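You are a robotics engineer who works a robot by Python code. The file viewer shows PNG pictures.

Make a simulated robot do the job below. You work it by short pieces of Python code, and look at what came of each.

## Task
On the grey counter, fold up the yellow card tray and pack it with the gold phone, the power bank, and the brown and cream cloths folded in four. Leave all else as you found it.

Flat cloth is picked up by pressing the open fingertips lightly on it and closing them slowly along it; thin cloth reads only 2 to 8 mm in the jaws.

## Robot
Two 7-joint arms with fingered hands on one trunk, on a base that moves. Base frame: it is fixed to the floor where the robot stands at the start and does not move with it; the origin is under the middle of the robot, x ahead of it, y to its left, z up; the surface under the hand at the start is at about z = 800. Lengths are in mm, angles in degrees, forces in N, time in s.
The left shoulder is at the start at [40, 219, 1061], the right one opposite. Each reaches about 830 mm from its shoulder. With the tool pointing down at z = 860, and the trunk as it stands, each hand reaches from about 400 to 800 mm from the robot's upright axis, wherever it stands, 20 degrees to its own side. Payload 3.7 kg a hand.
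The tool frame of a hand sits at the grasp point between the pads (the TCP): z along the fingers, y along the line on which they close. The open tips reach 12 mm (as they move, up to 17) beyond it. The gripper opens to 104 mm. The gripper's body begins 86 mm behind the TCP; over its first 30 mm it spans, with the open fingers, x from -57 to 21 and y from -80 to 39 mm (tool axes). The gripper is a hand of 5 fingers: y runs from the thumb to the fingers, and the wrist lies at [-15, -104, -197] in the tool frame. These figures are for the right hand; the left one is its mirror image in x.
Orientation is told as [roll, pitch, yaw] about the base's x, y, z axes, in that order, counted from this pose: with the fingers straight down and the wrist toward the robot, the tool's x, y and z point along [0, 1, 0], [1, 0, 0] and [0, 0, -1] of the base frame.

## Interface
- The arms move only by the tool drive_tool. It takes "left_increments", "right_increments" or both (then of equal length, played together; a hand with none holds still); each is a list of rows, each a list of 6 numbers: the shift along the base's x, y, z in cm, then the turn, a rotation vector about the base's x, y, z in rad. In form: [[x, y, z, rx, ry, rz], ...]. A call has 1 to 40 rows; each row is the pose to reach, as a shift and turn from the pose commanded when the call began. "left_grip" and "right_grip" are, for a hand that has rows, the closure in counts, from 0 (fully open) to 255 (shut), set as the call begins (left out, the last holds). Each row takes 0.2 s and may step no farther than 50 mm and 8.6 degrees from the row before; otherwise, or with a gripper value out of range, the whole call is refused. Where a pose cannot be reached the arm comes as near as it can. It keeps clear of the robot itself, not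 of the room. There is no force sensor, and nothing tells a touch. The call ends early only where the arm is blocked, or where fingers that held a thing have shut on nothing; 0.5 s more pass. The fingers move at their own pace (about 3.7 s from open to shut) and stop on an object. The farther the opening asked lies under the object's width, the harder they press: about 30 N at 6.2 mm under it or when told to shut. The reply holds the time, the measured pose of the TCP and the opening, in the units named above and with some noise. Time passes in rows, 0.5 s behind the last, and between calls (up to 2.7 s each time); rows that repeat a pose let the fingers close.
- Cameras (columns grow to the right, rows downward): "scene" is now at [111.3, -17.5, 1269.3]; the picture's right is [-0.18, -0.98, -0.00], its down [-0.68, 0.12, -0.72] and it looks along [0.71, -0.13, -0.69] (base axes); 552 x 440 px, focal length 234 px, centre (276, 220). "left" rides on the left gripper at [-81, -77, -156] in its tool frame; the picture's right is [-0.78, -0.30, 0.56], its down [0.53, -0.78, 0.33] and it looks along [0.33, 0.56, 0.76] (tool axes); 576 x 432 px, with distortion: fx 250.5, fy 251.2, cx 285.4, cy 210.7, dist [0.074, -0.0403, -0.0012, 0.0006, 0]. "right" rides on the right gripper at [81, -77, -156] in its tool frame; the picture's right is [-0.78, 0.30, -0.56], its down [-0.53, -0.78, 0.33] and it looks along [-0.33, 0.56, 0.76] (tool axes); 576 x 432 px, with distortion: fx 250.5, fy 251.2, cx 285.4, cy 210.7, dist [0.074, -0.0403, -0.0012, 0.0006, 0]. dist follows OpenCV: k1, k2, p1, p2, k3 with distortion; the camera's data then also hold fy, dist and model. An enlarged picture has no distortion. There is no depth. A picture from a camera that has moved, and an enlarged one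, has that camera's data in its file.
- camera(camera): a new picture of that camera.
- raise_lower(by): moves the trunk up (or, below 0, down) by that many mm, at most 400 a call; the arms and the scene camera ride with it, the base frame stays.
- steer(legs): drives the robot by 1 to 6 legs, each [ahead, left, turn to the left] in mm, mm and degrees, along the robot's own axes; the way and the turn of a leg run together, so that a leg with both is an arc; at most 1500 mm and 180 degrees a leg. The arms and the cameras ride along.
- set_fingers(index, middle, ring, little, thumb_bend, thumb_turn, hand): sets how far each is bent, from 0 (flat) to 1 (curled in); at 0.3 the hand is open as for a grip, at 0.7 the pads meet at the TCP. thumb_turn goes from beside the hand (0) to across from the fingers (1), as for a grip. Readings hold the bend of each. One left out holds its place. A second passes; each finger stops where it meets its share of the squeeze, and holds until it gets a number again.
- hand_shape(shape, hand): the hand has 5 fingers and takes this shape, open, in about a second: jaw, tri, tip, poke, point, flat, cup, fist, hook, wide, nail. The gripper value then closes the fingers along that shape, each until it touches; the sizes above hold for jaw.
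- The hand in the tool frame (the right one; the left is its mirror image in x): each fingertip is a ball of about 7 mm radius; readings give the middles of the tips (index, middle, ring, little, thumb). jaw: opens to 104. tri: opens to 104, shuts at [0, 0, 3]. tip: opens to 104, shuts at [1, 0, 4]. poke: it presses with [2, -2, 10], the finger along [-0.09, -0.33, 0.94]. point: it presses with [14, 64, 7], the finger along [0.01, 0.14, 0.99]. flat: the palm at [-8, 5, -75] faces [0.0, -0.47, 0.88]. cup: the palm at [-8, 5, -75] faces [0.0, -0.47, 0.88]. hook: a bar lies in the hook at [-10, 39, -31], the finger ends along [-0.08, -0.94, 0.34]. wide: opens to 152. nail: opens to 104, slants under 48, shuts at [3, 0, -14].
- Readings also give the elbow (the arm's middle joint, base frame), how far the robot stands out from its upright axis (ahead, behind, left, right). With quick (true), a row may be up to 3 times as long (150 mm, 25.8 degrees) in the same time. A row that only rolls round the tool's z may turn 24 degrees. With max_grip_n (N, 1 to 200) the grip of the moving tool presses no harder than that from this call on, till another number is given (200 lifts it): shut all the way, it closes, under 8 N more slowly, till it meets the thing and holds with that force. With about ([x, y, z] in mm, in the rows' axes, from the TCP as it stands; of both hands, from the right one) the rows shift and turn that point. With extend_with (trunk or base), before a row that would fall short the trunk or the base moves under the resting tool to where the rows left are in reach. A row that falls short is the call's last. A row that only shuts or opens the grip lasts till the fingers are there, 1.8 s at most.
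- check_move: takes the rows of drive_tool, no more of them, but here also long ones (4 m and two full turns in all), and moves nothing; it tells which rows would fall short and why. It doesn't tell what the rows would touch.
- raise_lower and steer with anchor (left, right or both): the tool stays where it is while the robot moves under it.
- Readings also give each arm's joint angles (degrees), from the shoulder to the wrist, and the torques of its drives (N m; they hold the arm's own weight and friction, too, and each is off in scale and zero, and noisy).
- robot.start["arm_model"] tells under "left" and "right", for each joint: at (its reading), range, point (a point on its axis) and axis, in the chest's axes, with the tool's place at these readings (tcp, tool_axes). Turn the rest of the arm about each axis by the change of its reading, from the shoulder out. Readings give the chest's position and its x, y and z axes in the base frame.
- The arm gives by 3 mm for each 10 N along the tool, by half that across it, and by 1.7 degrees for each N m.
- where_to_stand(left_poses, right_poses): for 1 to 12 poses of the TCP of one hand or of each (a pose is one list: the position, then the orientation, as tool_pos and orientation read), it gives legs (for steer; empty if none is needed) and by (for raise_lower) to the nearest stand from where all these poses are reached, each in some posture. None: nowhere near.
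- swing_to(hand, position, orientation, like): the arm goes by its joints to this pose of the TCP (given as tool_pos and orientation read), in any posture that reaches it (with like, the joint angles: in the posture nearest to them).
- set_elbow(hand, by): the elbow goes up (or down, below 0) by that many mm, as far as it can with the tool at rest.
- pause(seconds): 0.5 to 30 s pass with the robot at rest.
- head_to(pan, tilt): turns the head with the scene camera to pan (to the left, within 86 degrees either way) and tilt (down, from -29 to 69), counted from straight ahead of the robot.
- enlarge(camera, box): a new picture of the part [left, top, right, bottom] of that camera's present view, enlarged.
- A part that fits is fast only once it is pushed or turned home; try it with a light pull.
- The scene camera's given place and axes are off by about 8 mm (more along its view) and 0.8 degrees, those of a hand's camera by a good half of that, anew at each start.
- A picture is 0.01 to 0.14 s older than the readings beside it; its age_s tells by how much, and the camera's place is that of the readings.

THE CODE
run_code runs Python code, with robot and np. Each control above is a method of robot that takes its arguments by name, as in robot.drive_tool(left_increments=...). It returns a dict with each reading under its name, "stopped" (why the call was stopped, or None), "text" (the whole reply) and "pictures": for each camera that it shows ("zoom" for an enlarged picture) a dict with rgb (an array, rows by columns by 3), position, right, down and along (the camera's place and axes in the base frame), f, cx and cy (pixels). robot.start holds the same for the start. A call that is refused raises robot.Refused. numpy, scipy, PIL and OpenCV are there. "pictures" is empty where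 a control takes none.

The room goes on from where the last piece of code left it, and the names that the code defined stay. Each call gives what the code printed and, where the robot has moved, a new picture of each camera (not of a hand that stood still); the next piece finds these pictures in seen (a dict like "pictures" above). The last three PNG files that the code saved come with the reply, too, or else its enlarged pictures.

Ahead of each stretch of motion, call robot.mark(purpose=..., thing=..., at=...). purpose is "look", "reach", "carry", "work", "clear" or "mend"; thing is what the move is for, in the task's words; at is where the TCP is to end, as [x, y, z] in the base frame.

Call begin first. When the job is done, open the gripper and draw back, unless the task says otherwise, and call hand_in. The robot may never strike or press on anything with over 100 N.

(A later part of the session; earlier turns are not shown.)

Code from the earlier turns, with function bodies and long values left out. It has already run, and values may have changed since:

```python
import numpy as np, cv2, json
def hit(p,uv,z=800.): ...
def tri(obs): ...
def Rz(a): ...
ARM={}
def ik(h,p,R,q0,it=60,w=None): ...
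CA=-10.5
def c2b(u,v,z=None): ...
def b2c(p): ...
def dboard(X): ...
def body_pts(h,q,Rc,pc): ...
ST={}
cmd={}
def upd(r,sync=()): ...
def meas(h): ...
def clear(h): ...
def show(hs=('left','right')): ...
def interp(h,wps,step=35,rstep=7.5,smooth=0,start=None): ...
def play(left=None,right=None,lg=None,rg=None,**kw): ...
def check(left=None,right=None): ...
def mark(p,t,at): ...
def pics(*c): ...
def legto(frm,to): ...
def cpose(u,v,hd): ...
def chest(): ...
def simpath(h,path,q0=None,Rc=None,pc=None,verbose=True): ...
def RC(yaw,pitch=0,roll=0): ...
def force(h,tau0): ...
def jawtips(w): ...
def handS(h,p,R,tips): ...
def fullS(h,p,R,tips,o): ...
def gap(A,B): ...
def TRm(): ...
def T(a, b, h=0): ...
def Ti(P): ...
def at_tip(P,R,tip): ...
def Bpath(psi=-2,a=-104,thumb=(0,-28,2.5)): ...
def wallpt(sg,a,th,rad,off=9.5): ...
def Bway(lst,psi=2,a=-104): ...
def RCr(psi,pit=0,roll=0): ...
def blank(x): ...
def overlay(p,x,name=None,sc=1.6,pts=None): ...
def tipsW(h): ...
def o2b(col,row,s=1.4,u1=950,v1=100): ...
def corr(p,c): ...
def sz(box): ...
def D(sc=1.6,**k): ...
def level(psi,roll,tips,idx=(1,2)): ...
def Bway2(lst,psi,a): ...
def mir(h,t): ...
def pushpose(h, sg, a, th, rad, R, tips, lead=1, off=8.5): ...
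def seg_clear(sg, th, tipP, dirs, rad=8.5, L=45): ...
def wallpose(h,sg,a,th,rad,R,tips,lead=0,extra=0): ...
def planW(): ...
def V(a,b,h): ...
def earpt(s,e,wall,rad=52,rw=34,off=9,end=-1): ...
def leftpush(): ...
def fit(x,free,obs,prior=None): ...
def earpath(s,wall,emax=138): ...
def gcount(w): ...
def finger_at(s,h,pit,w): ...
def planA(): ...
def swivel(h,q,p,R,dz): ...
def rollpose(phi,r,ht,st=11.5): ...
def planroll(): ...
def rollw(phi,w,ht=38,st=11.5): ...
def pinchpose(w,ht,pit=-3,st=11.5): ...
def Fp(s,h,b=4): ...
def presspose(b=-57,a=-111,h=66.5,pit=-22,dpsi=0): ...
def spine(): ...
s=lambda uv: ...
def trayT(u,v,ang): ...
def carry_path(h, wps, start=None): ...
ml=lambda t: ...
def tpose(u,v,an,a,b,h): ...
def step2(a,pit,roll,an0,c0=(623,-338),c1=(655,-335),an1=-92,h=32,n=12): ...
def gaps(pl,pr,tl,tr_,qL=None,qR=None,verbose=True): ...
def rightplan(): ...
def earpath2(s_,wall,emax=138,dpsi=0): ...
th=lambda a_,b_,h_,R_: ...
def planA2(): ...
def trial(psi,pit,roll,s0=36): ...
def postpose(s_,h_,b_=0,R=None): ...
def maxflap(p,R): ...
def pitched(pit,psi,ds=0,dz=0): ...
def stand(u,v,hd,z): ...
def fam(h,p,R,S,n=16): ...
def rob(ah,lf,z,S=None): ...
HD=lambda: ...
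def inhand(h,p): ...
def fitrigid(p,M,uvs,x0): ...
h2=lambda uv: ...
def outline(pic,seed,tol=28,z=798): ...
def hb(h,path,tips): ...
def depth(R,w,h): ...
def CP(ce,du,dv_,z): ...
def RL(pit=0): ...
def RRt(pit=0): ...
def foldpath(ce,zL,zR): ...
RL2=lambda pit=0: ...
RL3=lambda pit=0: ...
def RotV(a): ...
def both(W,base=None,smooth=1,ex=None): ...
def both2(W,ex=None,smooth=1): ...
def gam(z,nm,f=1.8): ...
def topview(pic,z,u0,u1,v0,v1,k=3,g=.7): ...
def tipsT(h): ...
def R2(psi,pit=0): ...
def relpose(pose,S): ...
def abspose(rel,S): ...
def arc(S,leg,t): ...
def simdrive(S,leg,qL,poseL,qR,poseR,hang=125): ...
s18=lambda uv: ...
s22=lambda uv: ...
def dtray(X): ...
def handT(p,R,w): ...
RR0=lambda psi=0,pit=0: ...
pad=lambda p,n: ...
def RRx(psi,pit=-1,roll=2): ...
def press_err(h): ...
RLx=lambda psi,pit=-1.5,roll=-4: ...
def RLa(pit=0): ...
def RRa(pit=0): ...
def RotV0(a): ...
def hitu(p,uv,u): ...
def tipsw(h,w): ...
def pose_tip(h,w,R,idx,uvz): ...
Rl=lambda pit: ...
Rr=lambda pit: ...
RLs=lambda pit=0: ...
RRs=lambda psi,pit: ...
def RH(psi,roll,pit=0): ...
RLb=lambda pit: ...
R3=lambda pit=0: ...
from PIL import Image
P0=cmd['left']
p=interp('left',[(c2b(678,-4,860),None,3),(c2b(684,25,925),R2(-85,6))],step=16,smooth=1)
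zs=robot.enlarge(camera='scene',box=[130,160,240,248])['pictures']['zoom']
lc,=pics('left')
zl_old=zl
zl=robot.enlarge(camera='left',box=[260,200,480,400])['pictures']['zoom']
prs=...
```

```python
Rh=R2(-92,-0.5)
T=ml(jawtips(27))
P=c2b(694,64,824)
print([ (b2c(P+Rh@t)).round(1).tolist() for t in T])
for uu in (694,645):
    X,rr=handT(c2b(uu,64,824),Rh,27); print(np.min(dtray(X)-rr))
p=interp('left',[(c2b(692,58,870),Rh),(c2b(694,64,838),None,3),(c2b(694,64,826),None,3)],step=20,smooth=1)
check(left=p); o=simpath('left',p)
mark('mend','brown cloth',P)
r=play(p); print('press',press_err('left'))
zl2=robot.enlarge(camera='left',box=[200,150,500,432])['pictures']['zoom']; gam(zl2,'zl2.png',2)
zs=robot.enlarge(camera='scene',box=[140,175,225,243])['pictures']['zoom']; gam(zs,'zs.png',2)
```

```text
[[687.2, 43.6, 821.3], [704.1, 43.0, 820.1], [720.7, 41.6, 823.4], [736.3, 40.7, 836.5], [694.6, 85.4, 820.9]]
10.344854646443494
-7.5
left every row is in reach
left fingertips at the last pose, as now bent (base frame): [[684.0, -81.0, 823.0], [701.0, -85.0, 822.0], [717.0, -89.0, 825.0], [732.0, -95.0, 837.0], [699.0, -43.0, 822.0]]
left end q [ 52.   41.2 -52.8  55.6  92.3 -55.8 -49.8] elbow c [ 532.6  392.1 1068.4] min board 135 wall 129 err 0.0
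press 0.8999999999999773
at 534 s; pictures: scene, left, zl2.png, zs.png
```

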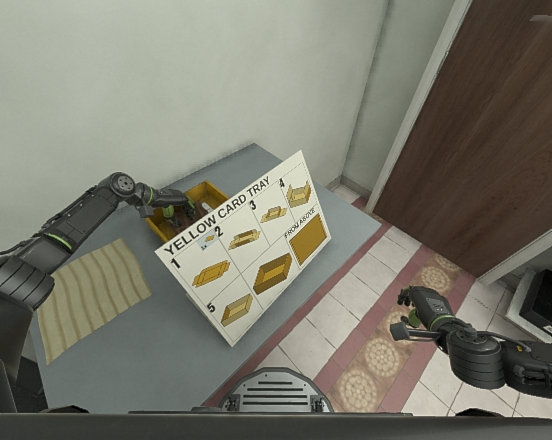

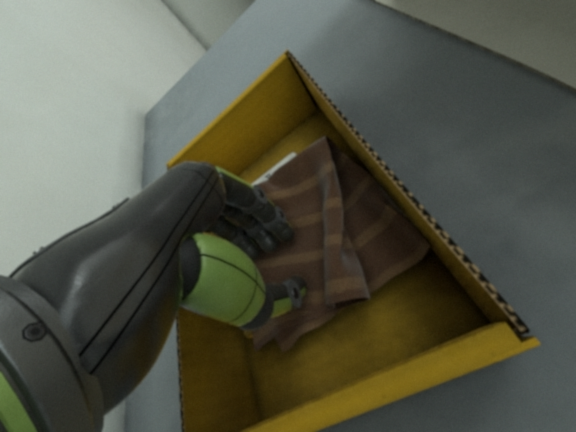

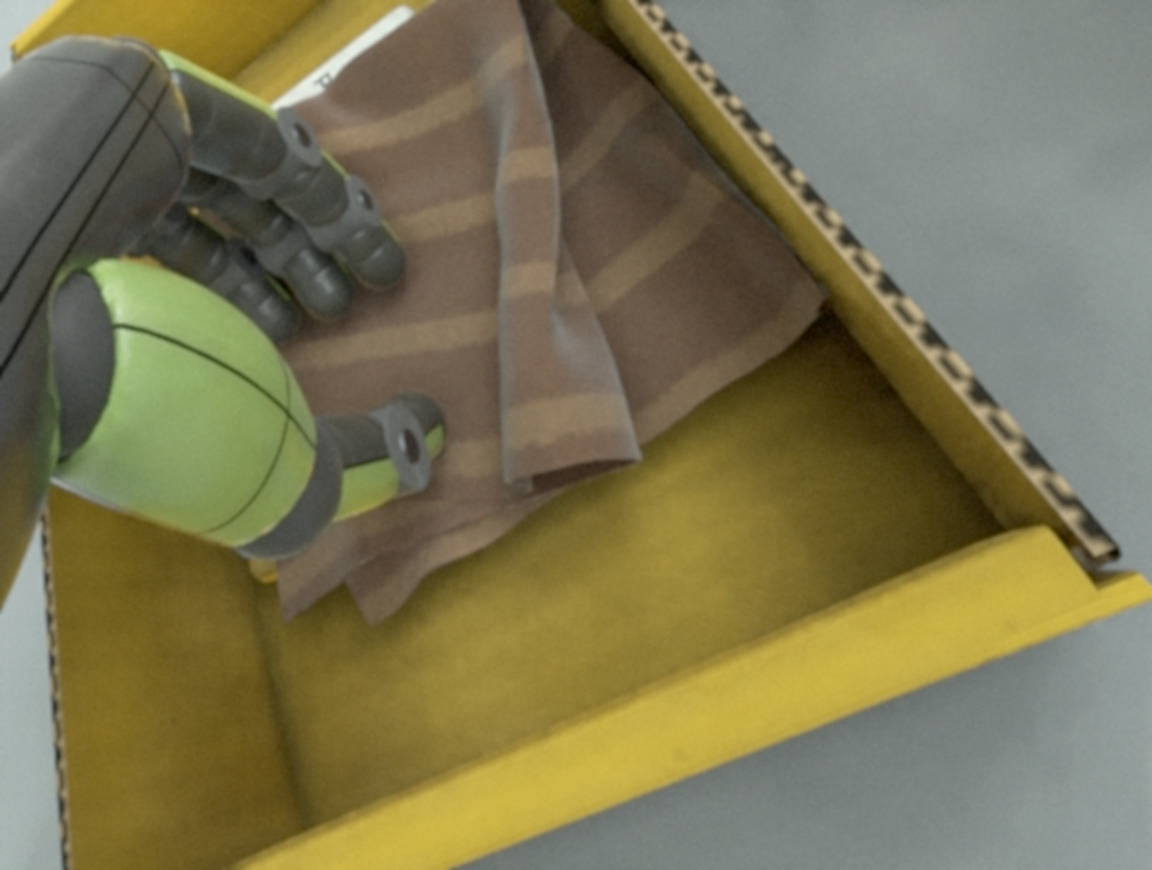

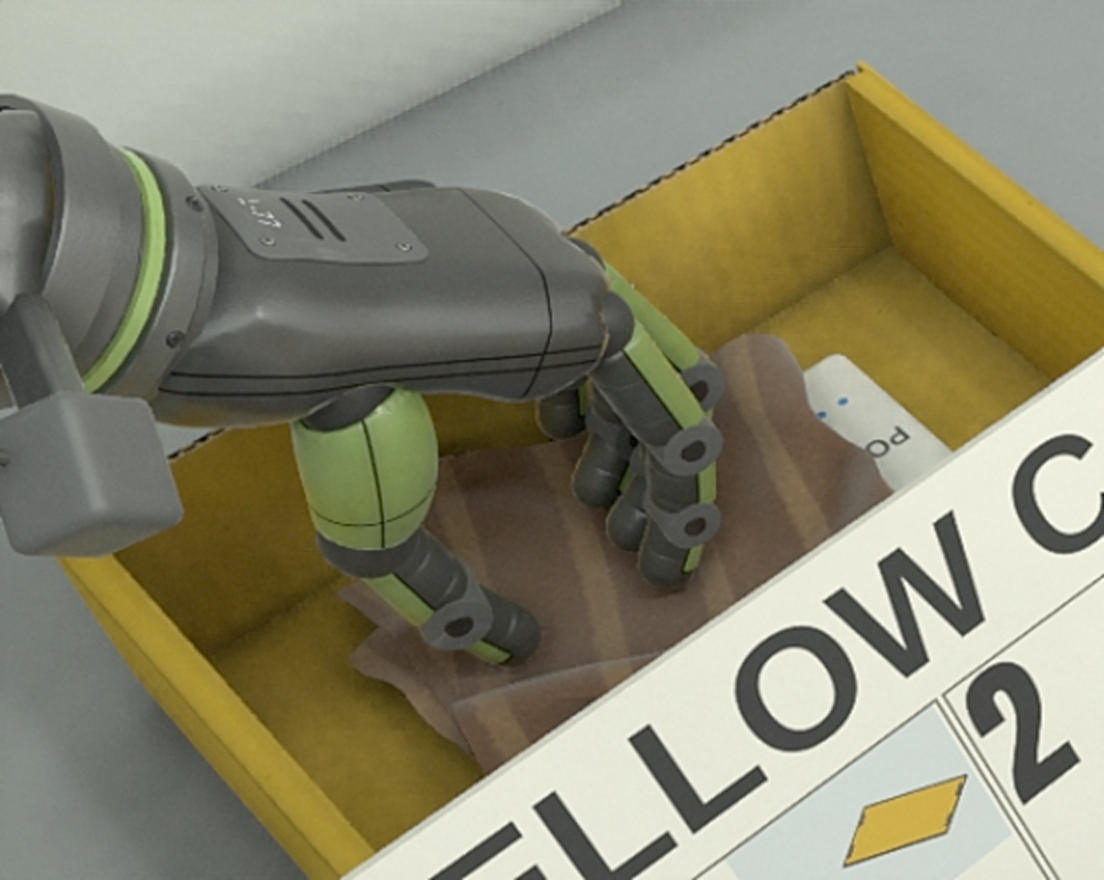

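```python
mark('mend','brown cloth',c2b(648,66,830))
p=interp('left',[(c2b(693,64,829.3),None,1),(c2b(664,66,829.3),None,6)])
r=play(p); print('press',press_err('left'))
zl2=robot.enlarge(camera='left',box=[200,150,500,432])['pictures']['zoom']; gam(zl2,'zl2.png',2)
zs=robot.enlarge(camera='scene',box=[140,175,225,243])['pictures']['zoom']; gam(zs,'zs.png',2)
lc,=pics('left')
Image.fromarray(topview(lc,820,580,790,-60,170,k=4)).save('tl.png')
```

```text
press 0.3000000000000682
at 536 s; pictures: scene, left, zl2.png, zs.png, tl.png
```

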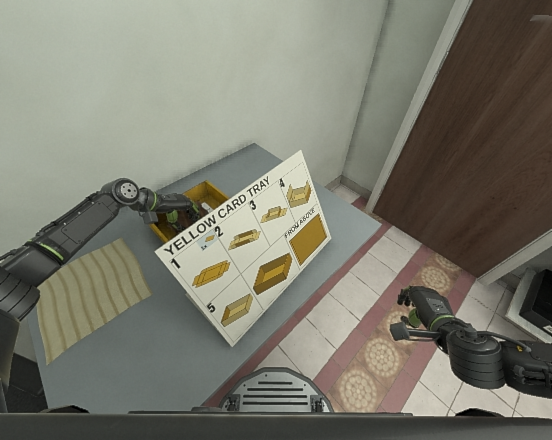

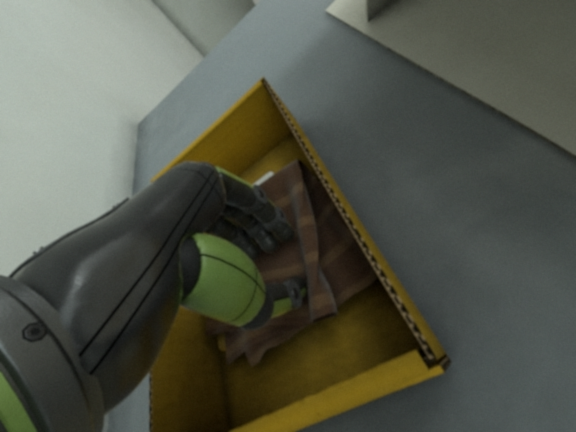

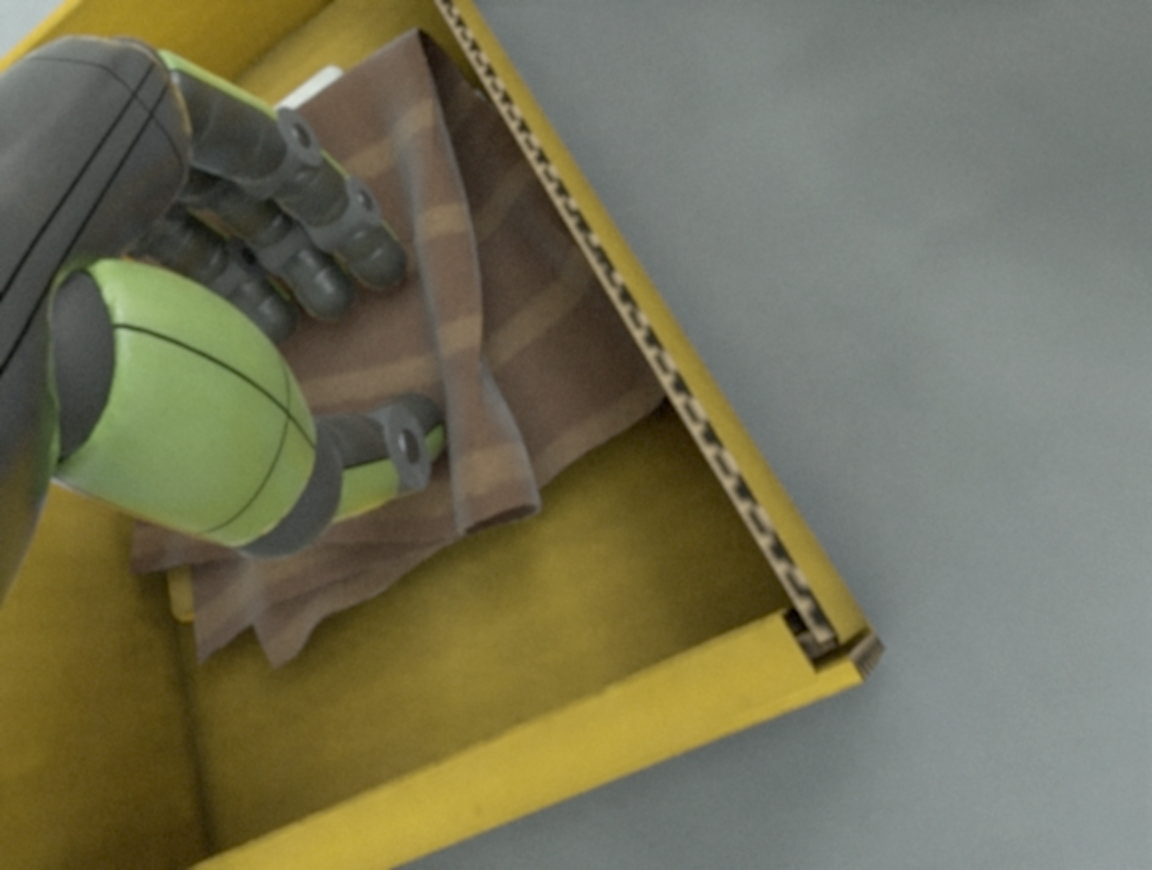

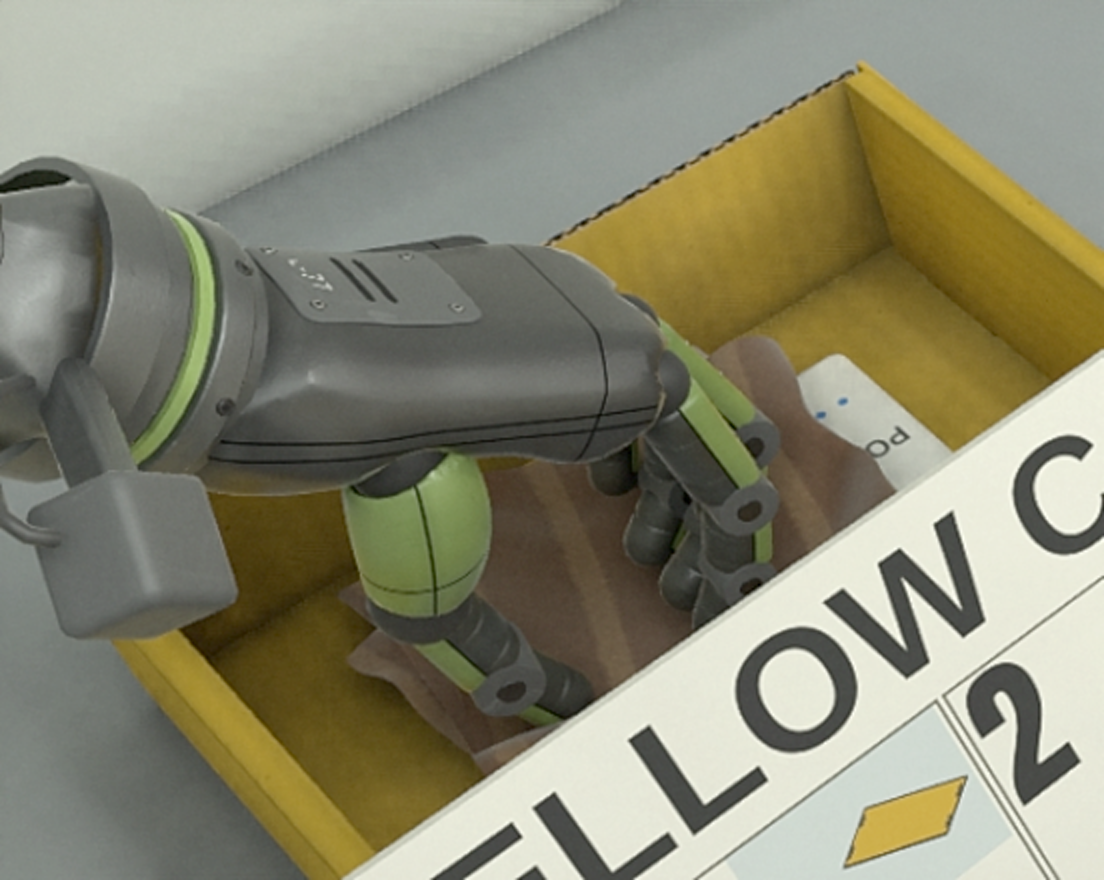

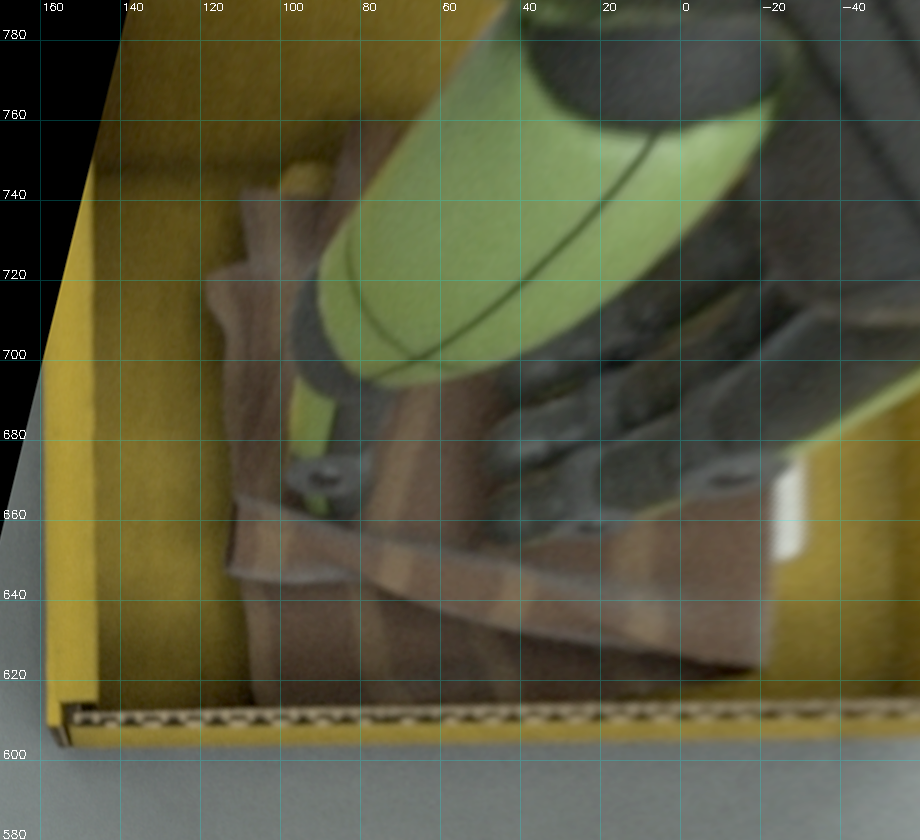

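```python
p=interp('left',[(c2b(636,68,829.3),None,6)])
r=play(p); print('press',press_err('left'), meas('left')[0]-cmd['left'][0])
zl2=robot.enlarge(camera='left',box=[150,150,450,432])['pictures']['zoom']; gam(zl2,'zl2.png',2)
zs=robot.enlarge(camera='scene',box=[140,175,225,243])['pictures']['zoom']; gam(zs,'zs.png',2)
lc,=pics('left')
Image.fromarray(topview(lc,820,580,790,-60,170,k=4)).save('tl.png')
```

```text
press -0.6999999999999318 [ 0.5  0.9 -0.7]
at 538 s; pictures: scene, left, zl2.png, zs.png, tl.png
```

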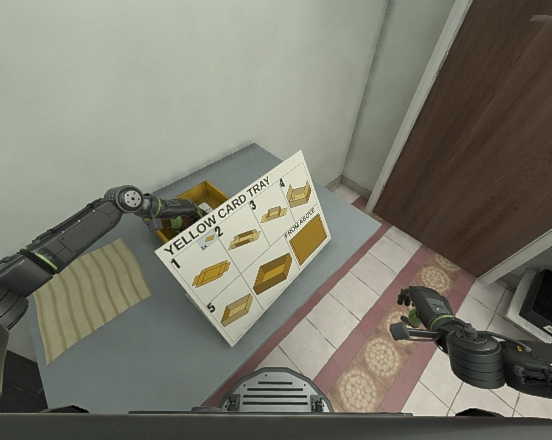

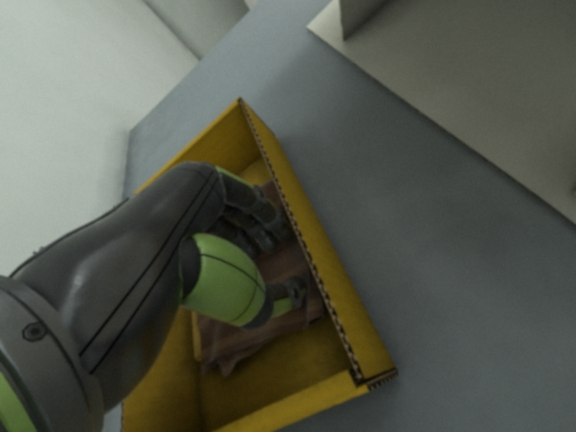

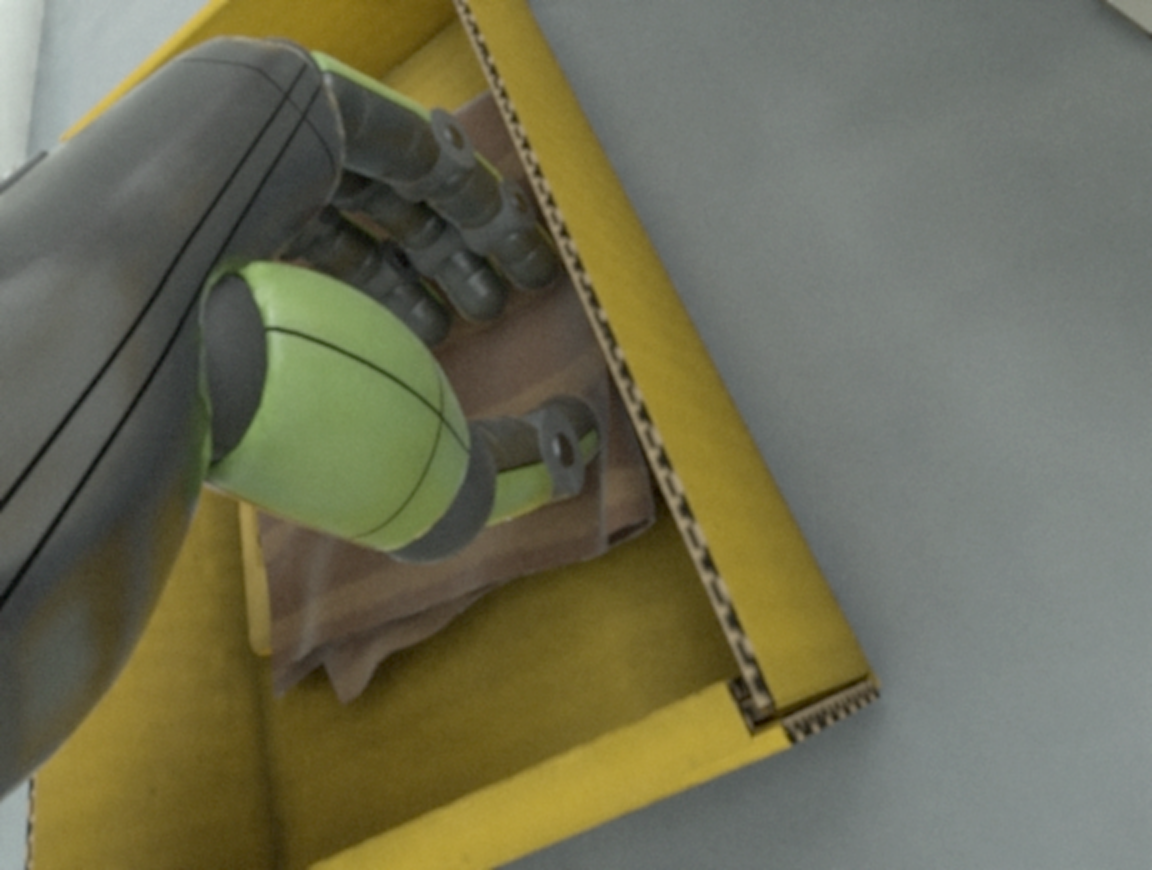

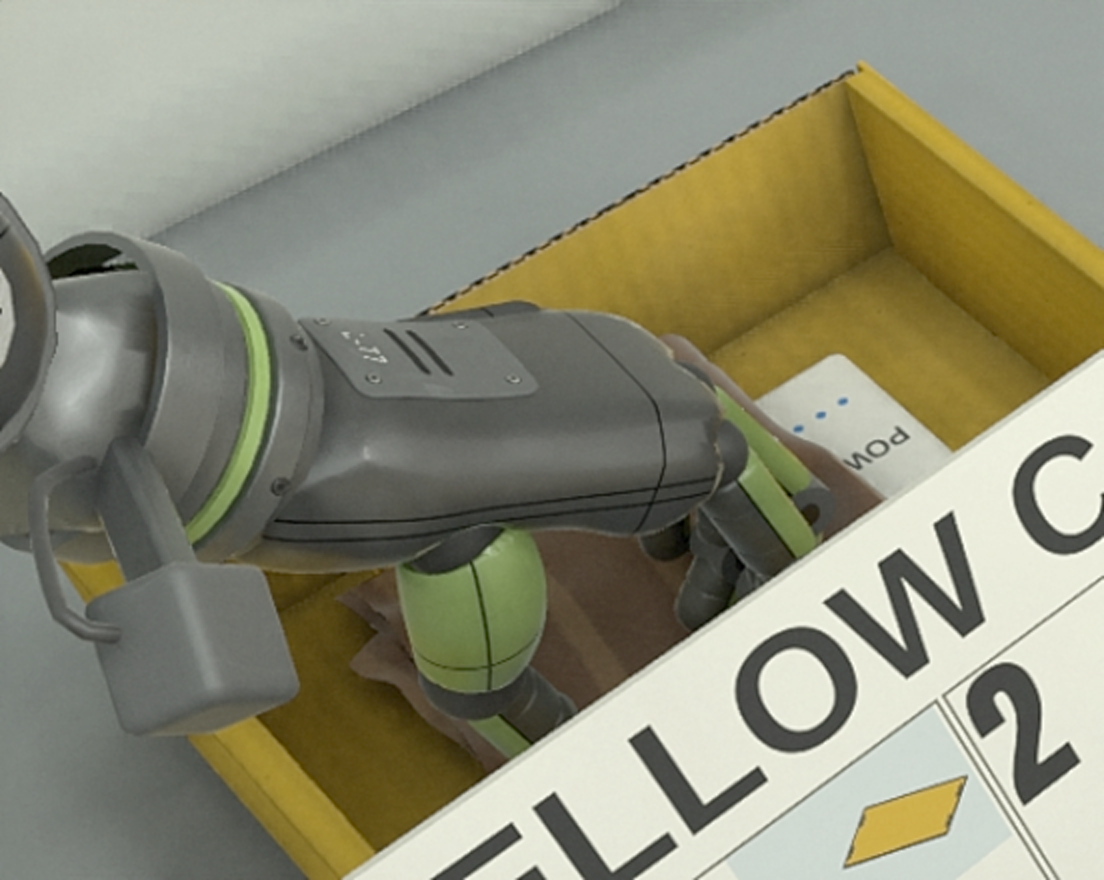

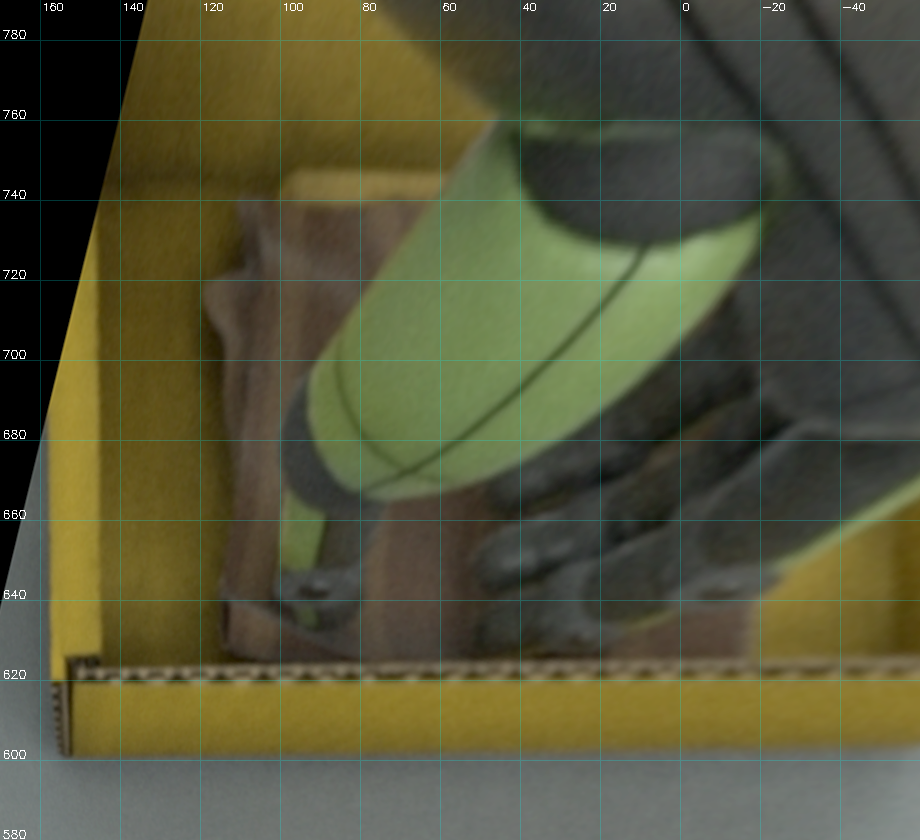

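```python
mark('clear','brown cloth',c2b(680,40,965))
p=interp('left',[(c2b(640,67,850),None,2),(c2b(660,58,905),R2(-91,0)),(c2b(680,45,965),R2(-90,0))],step=22,smooth=1)
r=play(p); show(('left',))
zl=robot.enlarge(camera='left',box=[240,190,470,400])['pictures']['zoom']; gam(zl,'zl.png',2)
zs=robot.enlarge(camera='scene',box=[140,175,225,243])['pictures']['zoom']; gam(zs,'zs.png',2)
lc,=pics('left')
Image.fromarray(topview(lc,820,580,790,-60,170,k=4)).save('tl.png')
```

```text
t 539.7 stopped None base [111.9, 261.6, -56.0] chest z 1212.5
left pos [676.9 -78.8 965.4] c [679.9  45.9 965.4] ori [-2.5, -1.0, -100.8] err [0.1 0.9 0.4] w 27.4 jaw
    q [63.5, 47.0, -53.5, 71.5, 87.9, -66.5, -29.5] elbow c [ 553.6  404.8 1121.9] clear board 142 wall 147
at 540 s; pictures: scene, left, zl.png, zs.png, tl.png
```

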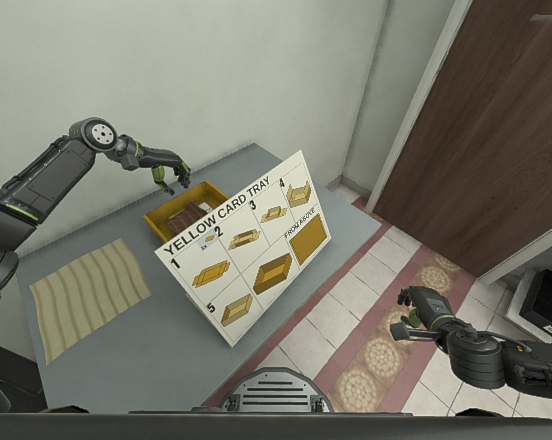

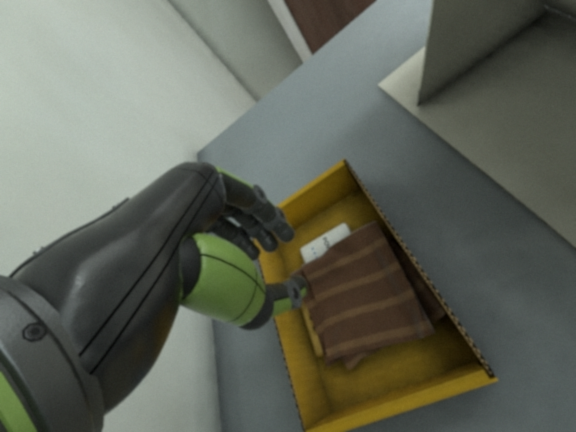

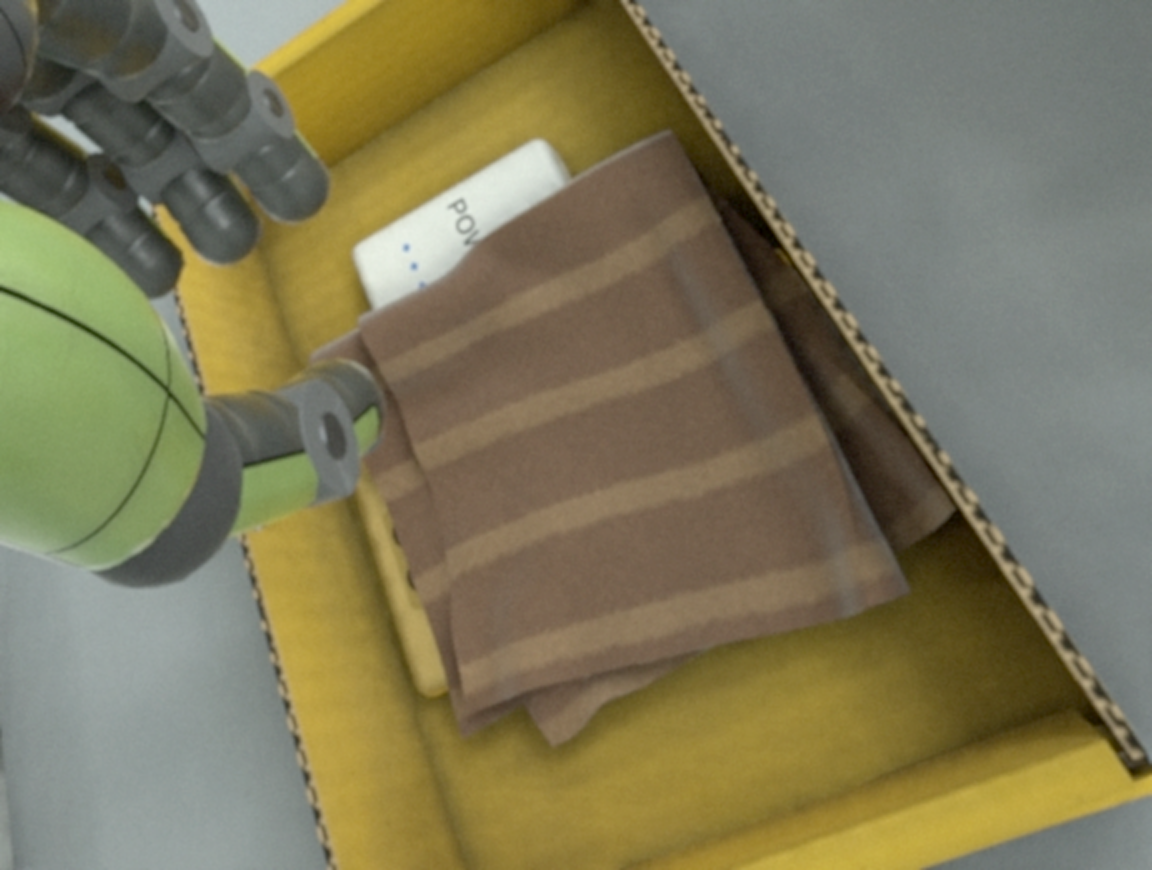

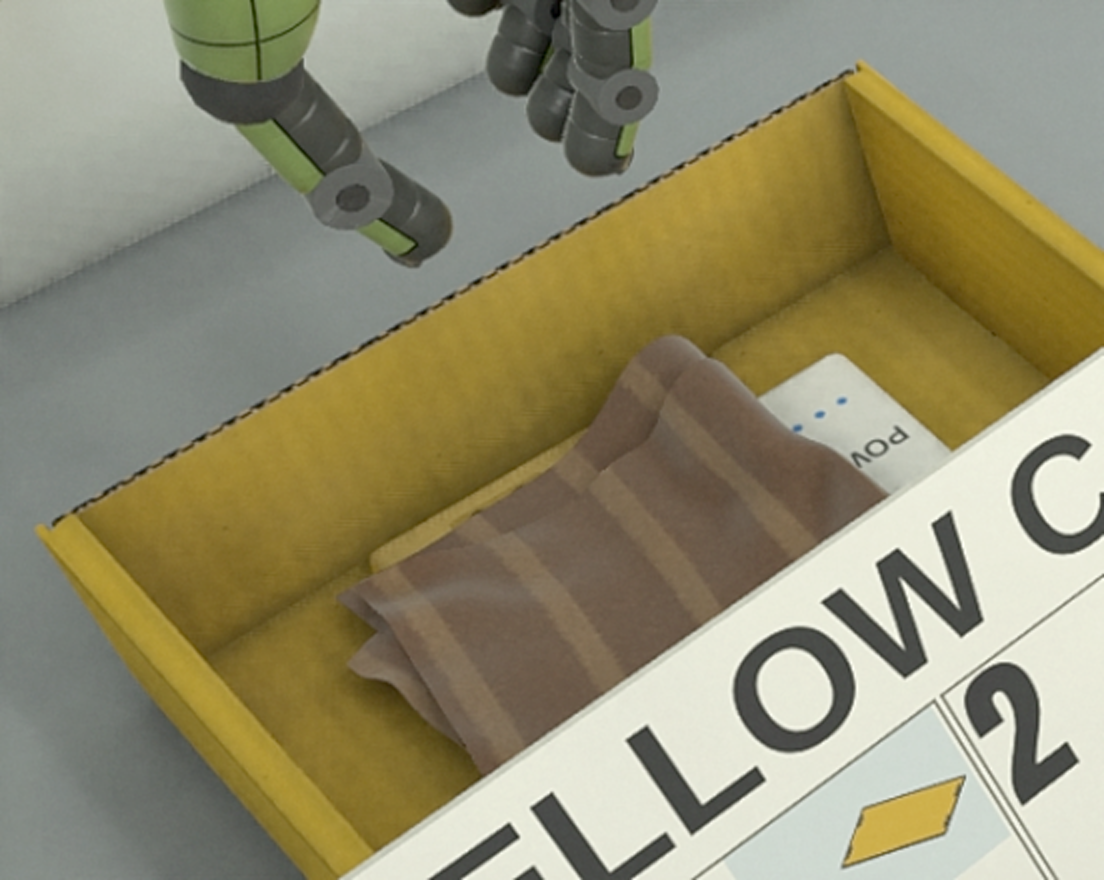

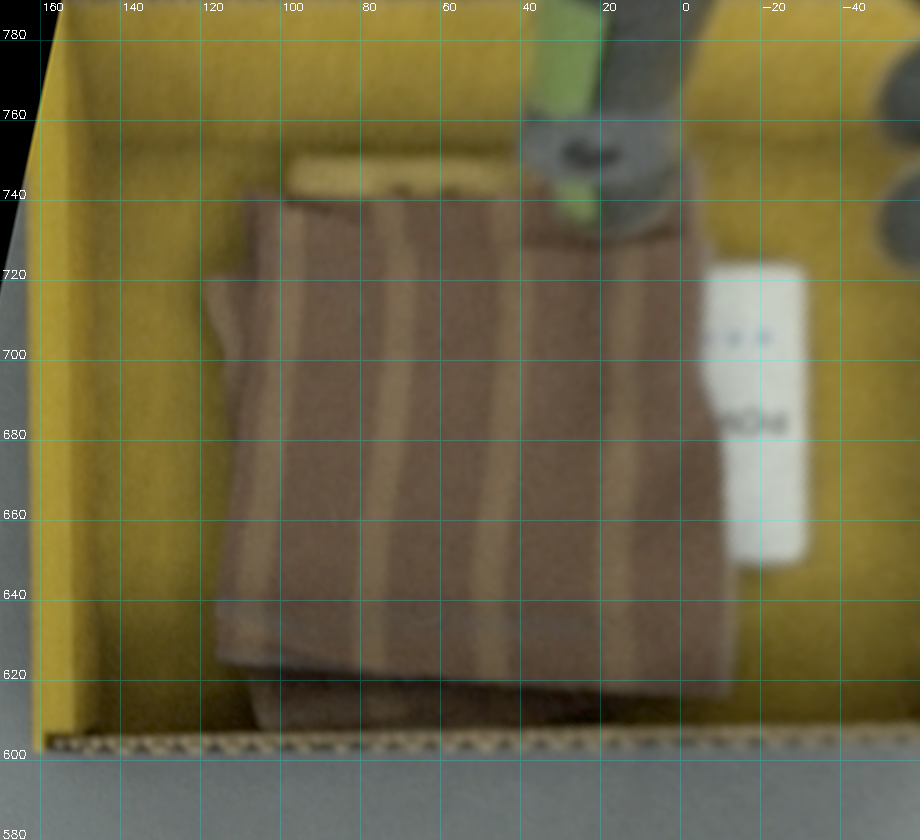

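```python
zc=robot.enlarge(camera='scene',box=[0,220,190,372])['pictures']['zoom']; gam(zc,'zc.png',2)
Image.fromarray(topview(zc,799,500,860,200,560,k=2.5)).save('tv.png')
```

```text
at 540 s; pictures: zc.png, tv.png
```

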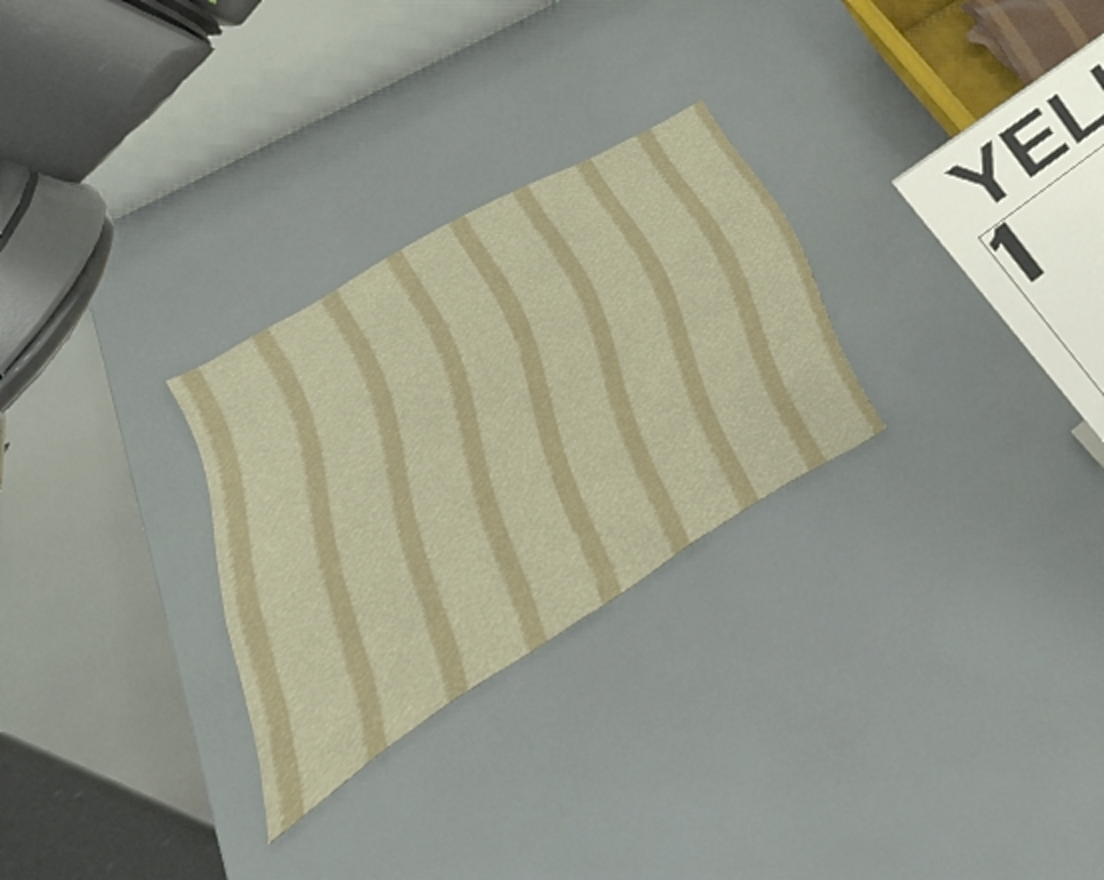

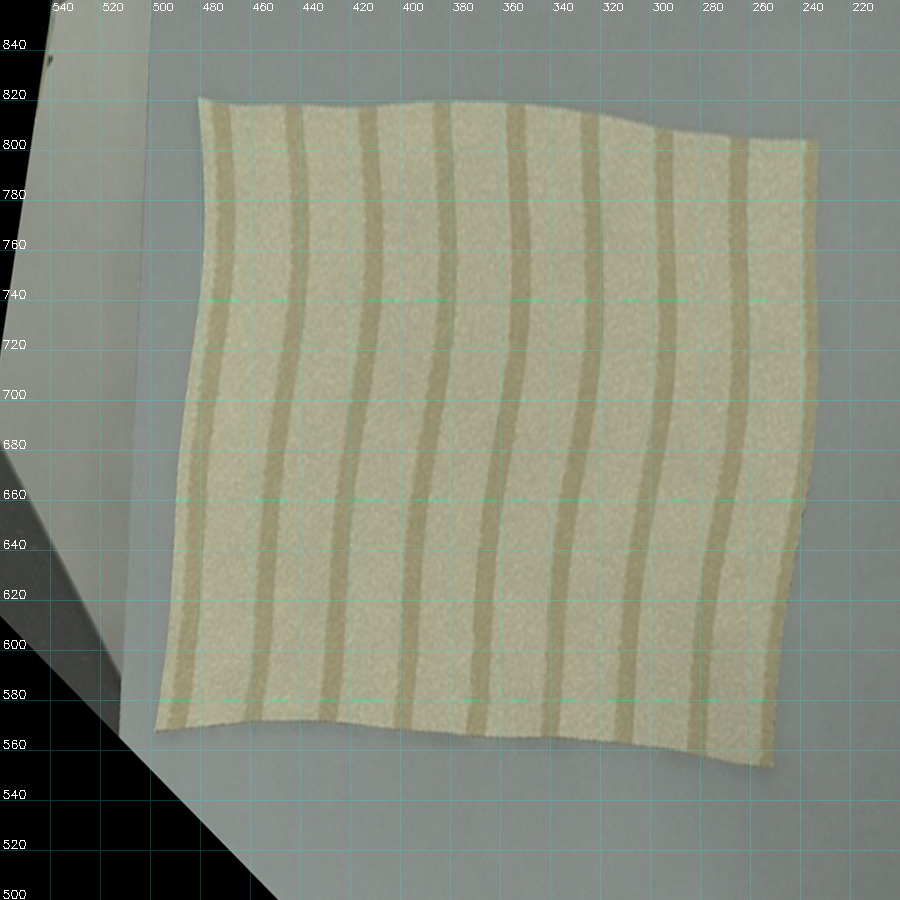

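```python
SFn=np.array(ST['robot x, y, heading'],float); SBt=cpose(-115,388,0); legb=legto(SFn,SBt); print(legb)
cz=ST['chest position'][2]
q0=np.array(ST['left_joint angles'],float)
for t in (0,.3,.45,.6,.75,1):
    St=arc(SFn,legb,t); Rc=Rz(St[2]); pc=np.array([St[0],St[1],cz])
    hp=abspose(relpose(cmd['left'],SFn),St)
    print('t',t,b2c(np.r_[St[:2],0])[:2].round(),round(St[2]-CA),'ride',b2c(hp[0]).round())
    for psi in (-92,-70,-50):
        path=interp('left',[(c2b(585,378,850),R2(psi)),(c2b(585,378,809),None),(c2b(365,395,809),None)],start=hp,step=30)
        q=q0.copy(); me=0; mg=1e9; mb=1e9
        for P,R in path:
            q,e=ik('left',Rc.T@(P-pc),Rc.T@R,q); me=max(me,e); rng=ARM['left']['rng']; mg=min(mg,np.min(np.minimum(q-rng[:,0],rng[:,1]-q)))
            X,rad,PP=body_pts('left',q,Rc,pc); mb=min(mb,np.min(dboard(X)-rad))
        print('   psi',psi,'err %.1f margin %.0f board %.0f'%(me,mg,mb),q.round(),b2c(PP[3]).round())
print(ST['chest position'],ST['robot x, y, heading'])
```

```text
[-211.764593841048, 34.104861669382736, 45.5]
t 0 [ 62. 278.] -46 ride [680.  45. 965.]
   psi -92 err 0.1 margin 2 board 112 [  62.  108. -134.  135.  159.    3. -123.] [ 410.  676. 1239.]
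   psi -70 err 0.0 margin 5 board 97 [  59.  105. -141.  139.  126.   26.  -78.] [ 418.  671. 1235.]
   psi -50 err 1.0 margin 2 board 83 [  53.   96. -145.  142.  -52.  -53.  116.] [ 454.  645. 1211.]
t 0.3 [ 19. 325.] -32 ride [674. 245. 965.]
   psi -92 err 0.0 margin 17 board 158 [ 13.  83. -60. 127.  69. -23. -21.] [ 352.  746. 1161.]
   psi -70 err 0.1 margin 10 board 152 [  2.  84. -55. 134.  17. -26.  43.] [ 344.  751. 1162.]
   psi -50 err 0.0 margin 6 board 142 [ -2.  80. -55. 138.  -3. -43.  73.] [ 339.  750. 1142.]
t 0.45 [ -6. 345.] -25 ride [654. 343. 965.]
   psi -92 err 0.0 margin 25 board 176 [ 24.  69. -59. 119.  76. -39. -29.] [ 301.  764. 1099.]
   psi -70 err 0.0 margin 18 board 181 [ 18.  71. -58. 126.  43. -35.  16.] [ 288.  774. 1101.]
   psi -50 err 0.0 margin 12 board 169 [ 13.  68. -57. 132.  17. -47.  50.] [ 279.  773. 1085.]
t 0.6 [-34. 361.] -18 ride [622. 438. 965.]
   psi -92 err 0.0 margin 35 board 176 [ 34.  55. -60. 109.  79. -50. -35.] [ 261.  759. 1056.]
   psi -70 err 0.0 margin 27 board 181 [ 30.  58. -62. 117.  54. -43.   3.] [ 248.  774. 1060.]
   psi -50 err 0.0 margin 21 board 169 [ 26.  57. -61. 123.  29. -50.  37.] [ 238.  773. 1048.]
t 0.75 [-63. 374.] -11 ride [579. 528. 965.]
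   psi -92 err 795.6 margin 2 board -29 [  66.  -21.  -89.    4.  106. -113. -170.] [ 250.  401. 1096.]
   psi -70 err 0.0 margin 29 board 181 [ 40.  46. -65. 106.  61. -48.  -7.] [ 213.  762. 1038.]
   psi -50 err 0.0 margin 32 board 169 [ 36.  46. -66. 112.  37. -52.  27.] [ 203.  763. 1029.]
t 1 [-115.  388.] 0 ride [484. 665. 965.]
   psi -92 err 427.8 margin 2 board 36 [ 71.  21. -99.  69. 114. -46. -60.] [ 208.  704. 1111.]
   psi -70 err 1033.6 margin 2 board 13 [ 70.  26. -99.  82.  88. -34. -19.] [ 196.  731. 1108.]
   psi -50 err 1287.3 margin 2 board 38 [ 134.  -21. -109.    4.   56. -111. -163.] [ 137.  477. 1408.]
[113.9, 257.5, 1212.5] [111.9, 261.6, -56.0]
at 540 s; pictures: none, as the robot has not moved
```

```python
PSI=-4.; EU=np.array([np.cos(np.radians(PSI)),np.sin(np.radians(PSI))]); EV=np.array([-EU[1],EU[0]])
RcB=Rz(SBt[2]); pcB=np.array([SBt[0],SBt[1],1212.])
qR0=np.array([73.2,31.7,-98.0,98.1,30.4,-66.8,88.9]); qL0=np.array([56.4,32.7,-65.0,86.2,49.4,-63.9,42.7])
def foldW(u0):
    return [(0,0,0,0,1),(0,0,30,0,3),(0,0,135,-8,6),(-20,0,112,-14,3),(-60,0,80,-20,4),(-110,0,40,-28,4),(-160,0,10,-35,4)]
for u0 in (440,455,470,485):
  for vR in (285,292):
    path=interp('right',[(CP((u0,vR),du,dv,807+dz),RRt(pi),n) for du,dv,dz,pi,n in foldW(u0)],start=(CP((u0,vR),0,0,850),RRt()))
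    q=qR0.copy(); out=[];me=0
    for P,R in path:
        q,e=ik('right',RcB.T@(P-pcB),RcB.T@R,q); X,rad,PP=body_pts('right',q,RcB,pcB); out.append(np.min(dboard(X)-rad)); me=max(me,e)
    print(u0,vR,'err %.1f'%me,'arm-board',np.round(out[::3]).astype(int).tolist(),'hand-board %.0f'%hb('right',path,jawtips(28)))
```

```text
440 285 err 0.0 arm-board [24, 24, 24, 23, 27, 36, 50, 68, 90] hand-board 24
440 292 err 0.0 arm-board [31, 31, 31, 30, 34, 42, 55, 73, 94] hand-board 31
455 285 err 0.0 arm-board [22, 22, 23, 23, 25, 31, 42, 59, 79] hand-board 22
455 292 err 0.0 arm-board [29, 29, 30, 30, 32, 38, 49, 65, 84] hand-board 27
470 285 err 0.0 arm-board [20, 20, 23, 23, 25, 28, 37, 51, 70] hand-board 15
470 292 err 0.0 arm-board [27, 27, 30, 30, 32, 35, 43, 57, 75] hand-board 21
485 285 err 0.0 arm-board [17, 17, 22, 23, 24, 27, 33, 44, 61] hand-board 9
485 292 err 0.0 arm-board [24, 24, 28, 30, 31, 34, 40, 51, 67] hand-board 16
at 540 s; pictures: none, as the robot has not moved
```

```python
SM=arc(SFn,legb,.5); leg1=legto(SFn,SM); print(leg1)
simdrive(SFn,leg1,np.array(ST['left_joint angles']),cmd['left'],np.array(ST['right_joint angles']),cmd['right'],hang=0)
mark('reach','cream cloth',c2b(578,378,812))
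r=upd(robot.steer(legs=[leg1]),('left','right')); show()
lc,sc=pics('left','scene')
Image.fromarray(topview(lc,800,500,860,200,560,k=2.5)).save('tl.png')
```

```text
[-105.88229692052401, 17.052430834691382, 22.75]
[ 62. 278.] -46 left [680.0, 45.0, 965.0] 140 140 right [41.0, -167.0, 822.0] 244 819
[ 54. 288.] -43 left [683.0, 87.0, 965.0] 141 142 right [55.0, -156.0, 822.0] 228 812
[ 46. 299.] -40 left [683.0, 128.0, 965.0] 139 147 right [68.0, -145.0, 822.0] 213 802
[ 37. 309.] -37 left [682.0, 170.0, 965.0] 140 154 right [81.0, -134.0, 822.0] 198 788
[ 27. 318.] -34 left [679.0, 212.0, 965.0] 147 162 right [93.0, -122.0, 822.0] 184 774
[ 17. 327.] -31 left [673.0, 253.0, 965.0] 161 167 right [105.0, -109.0, 822.0] 171 761
[  7. 335.] -28 left [666.0, 294.0, 965.0] 178 174 right [116.0, -96.0, 822.0] 158 749
[ -4. 343.] -26 left [656.0, 335.0, 965.0] 200 183 right [127.0, -82.0, 822.0] 146 738
[-15. 351.] -23 left [644.0, 375.0, 965.0] 223 195 right [136.0, -67.0, 822.0] 135 727
t 541.8 stopped None base [52.4, 346.0, -33.6] chest z 1212.3
left pos [701.  248.8 965.1] c [643.9 372.4 965.1] ori [-2.4, -1.0, -78.2] err [0. 0. 0.] w 27.4 jaw
    q [63.5, 46.9, -53.5, 71.5, 87.8, -66.5, -29.5] elbow c [ 389.2  654.8 1122.1] clear board 218 wall 209
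right pos [119.2 -91.7 822.3] c [133.9 -68.4 822.3] ori [-0.2, -7.9, -45.7] err [0. 0. 0.] w 24.7 jaw
    q [57.0, 83.8, -116.8, 137.0, -15.0, -62.9, 110.4] elbow c [-150.2 -172.3 1177.1] clear board 193 wall 762
at 542 s; pictures: scene, right, left, tl.png
```

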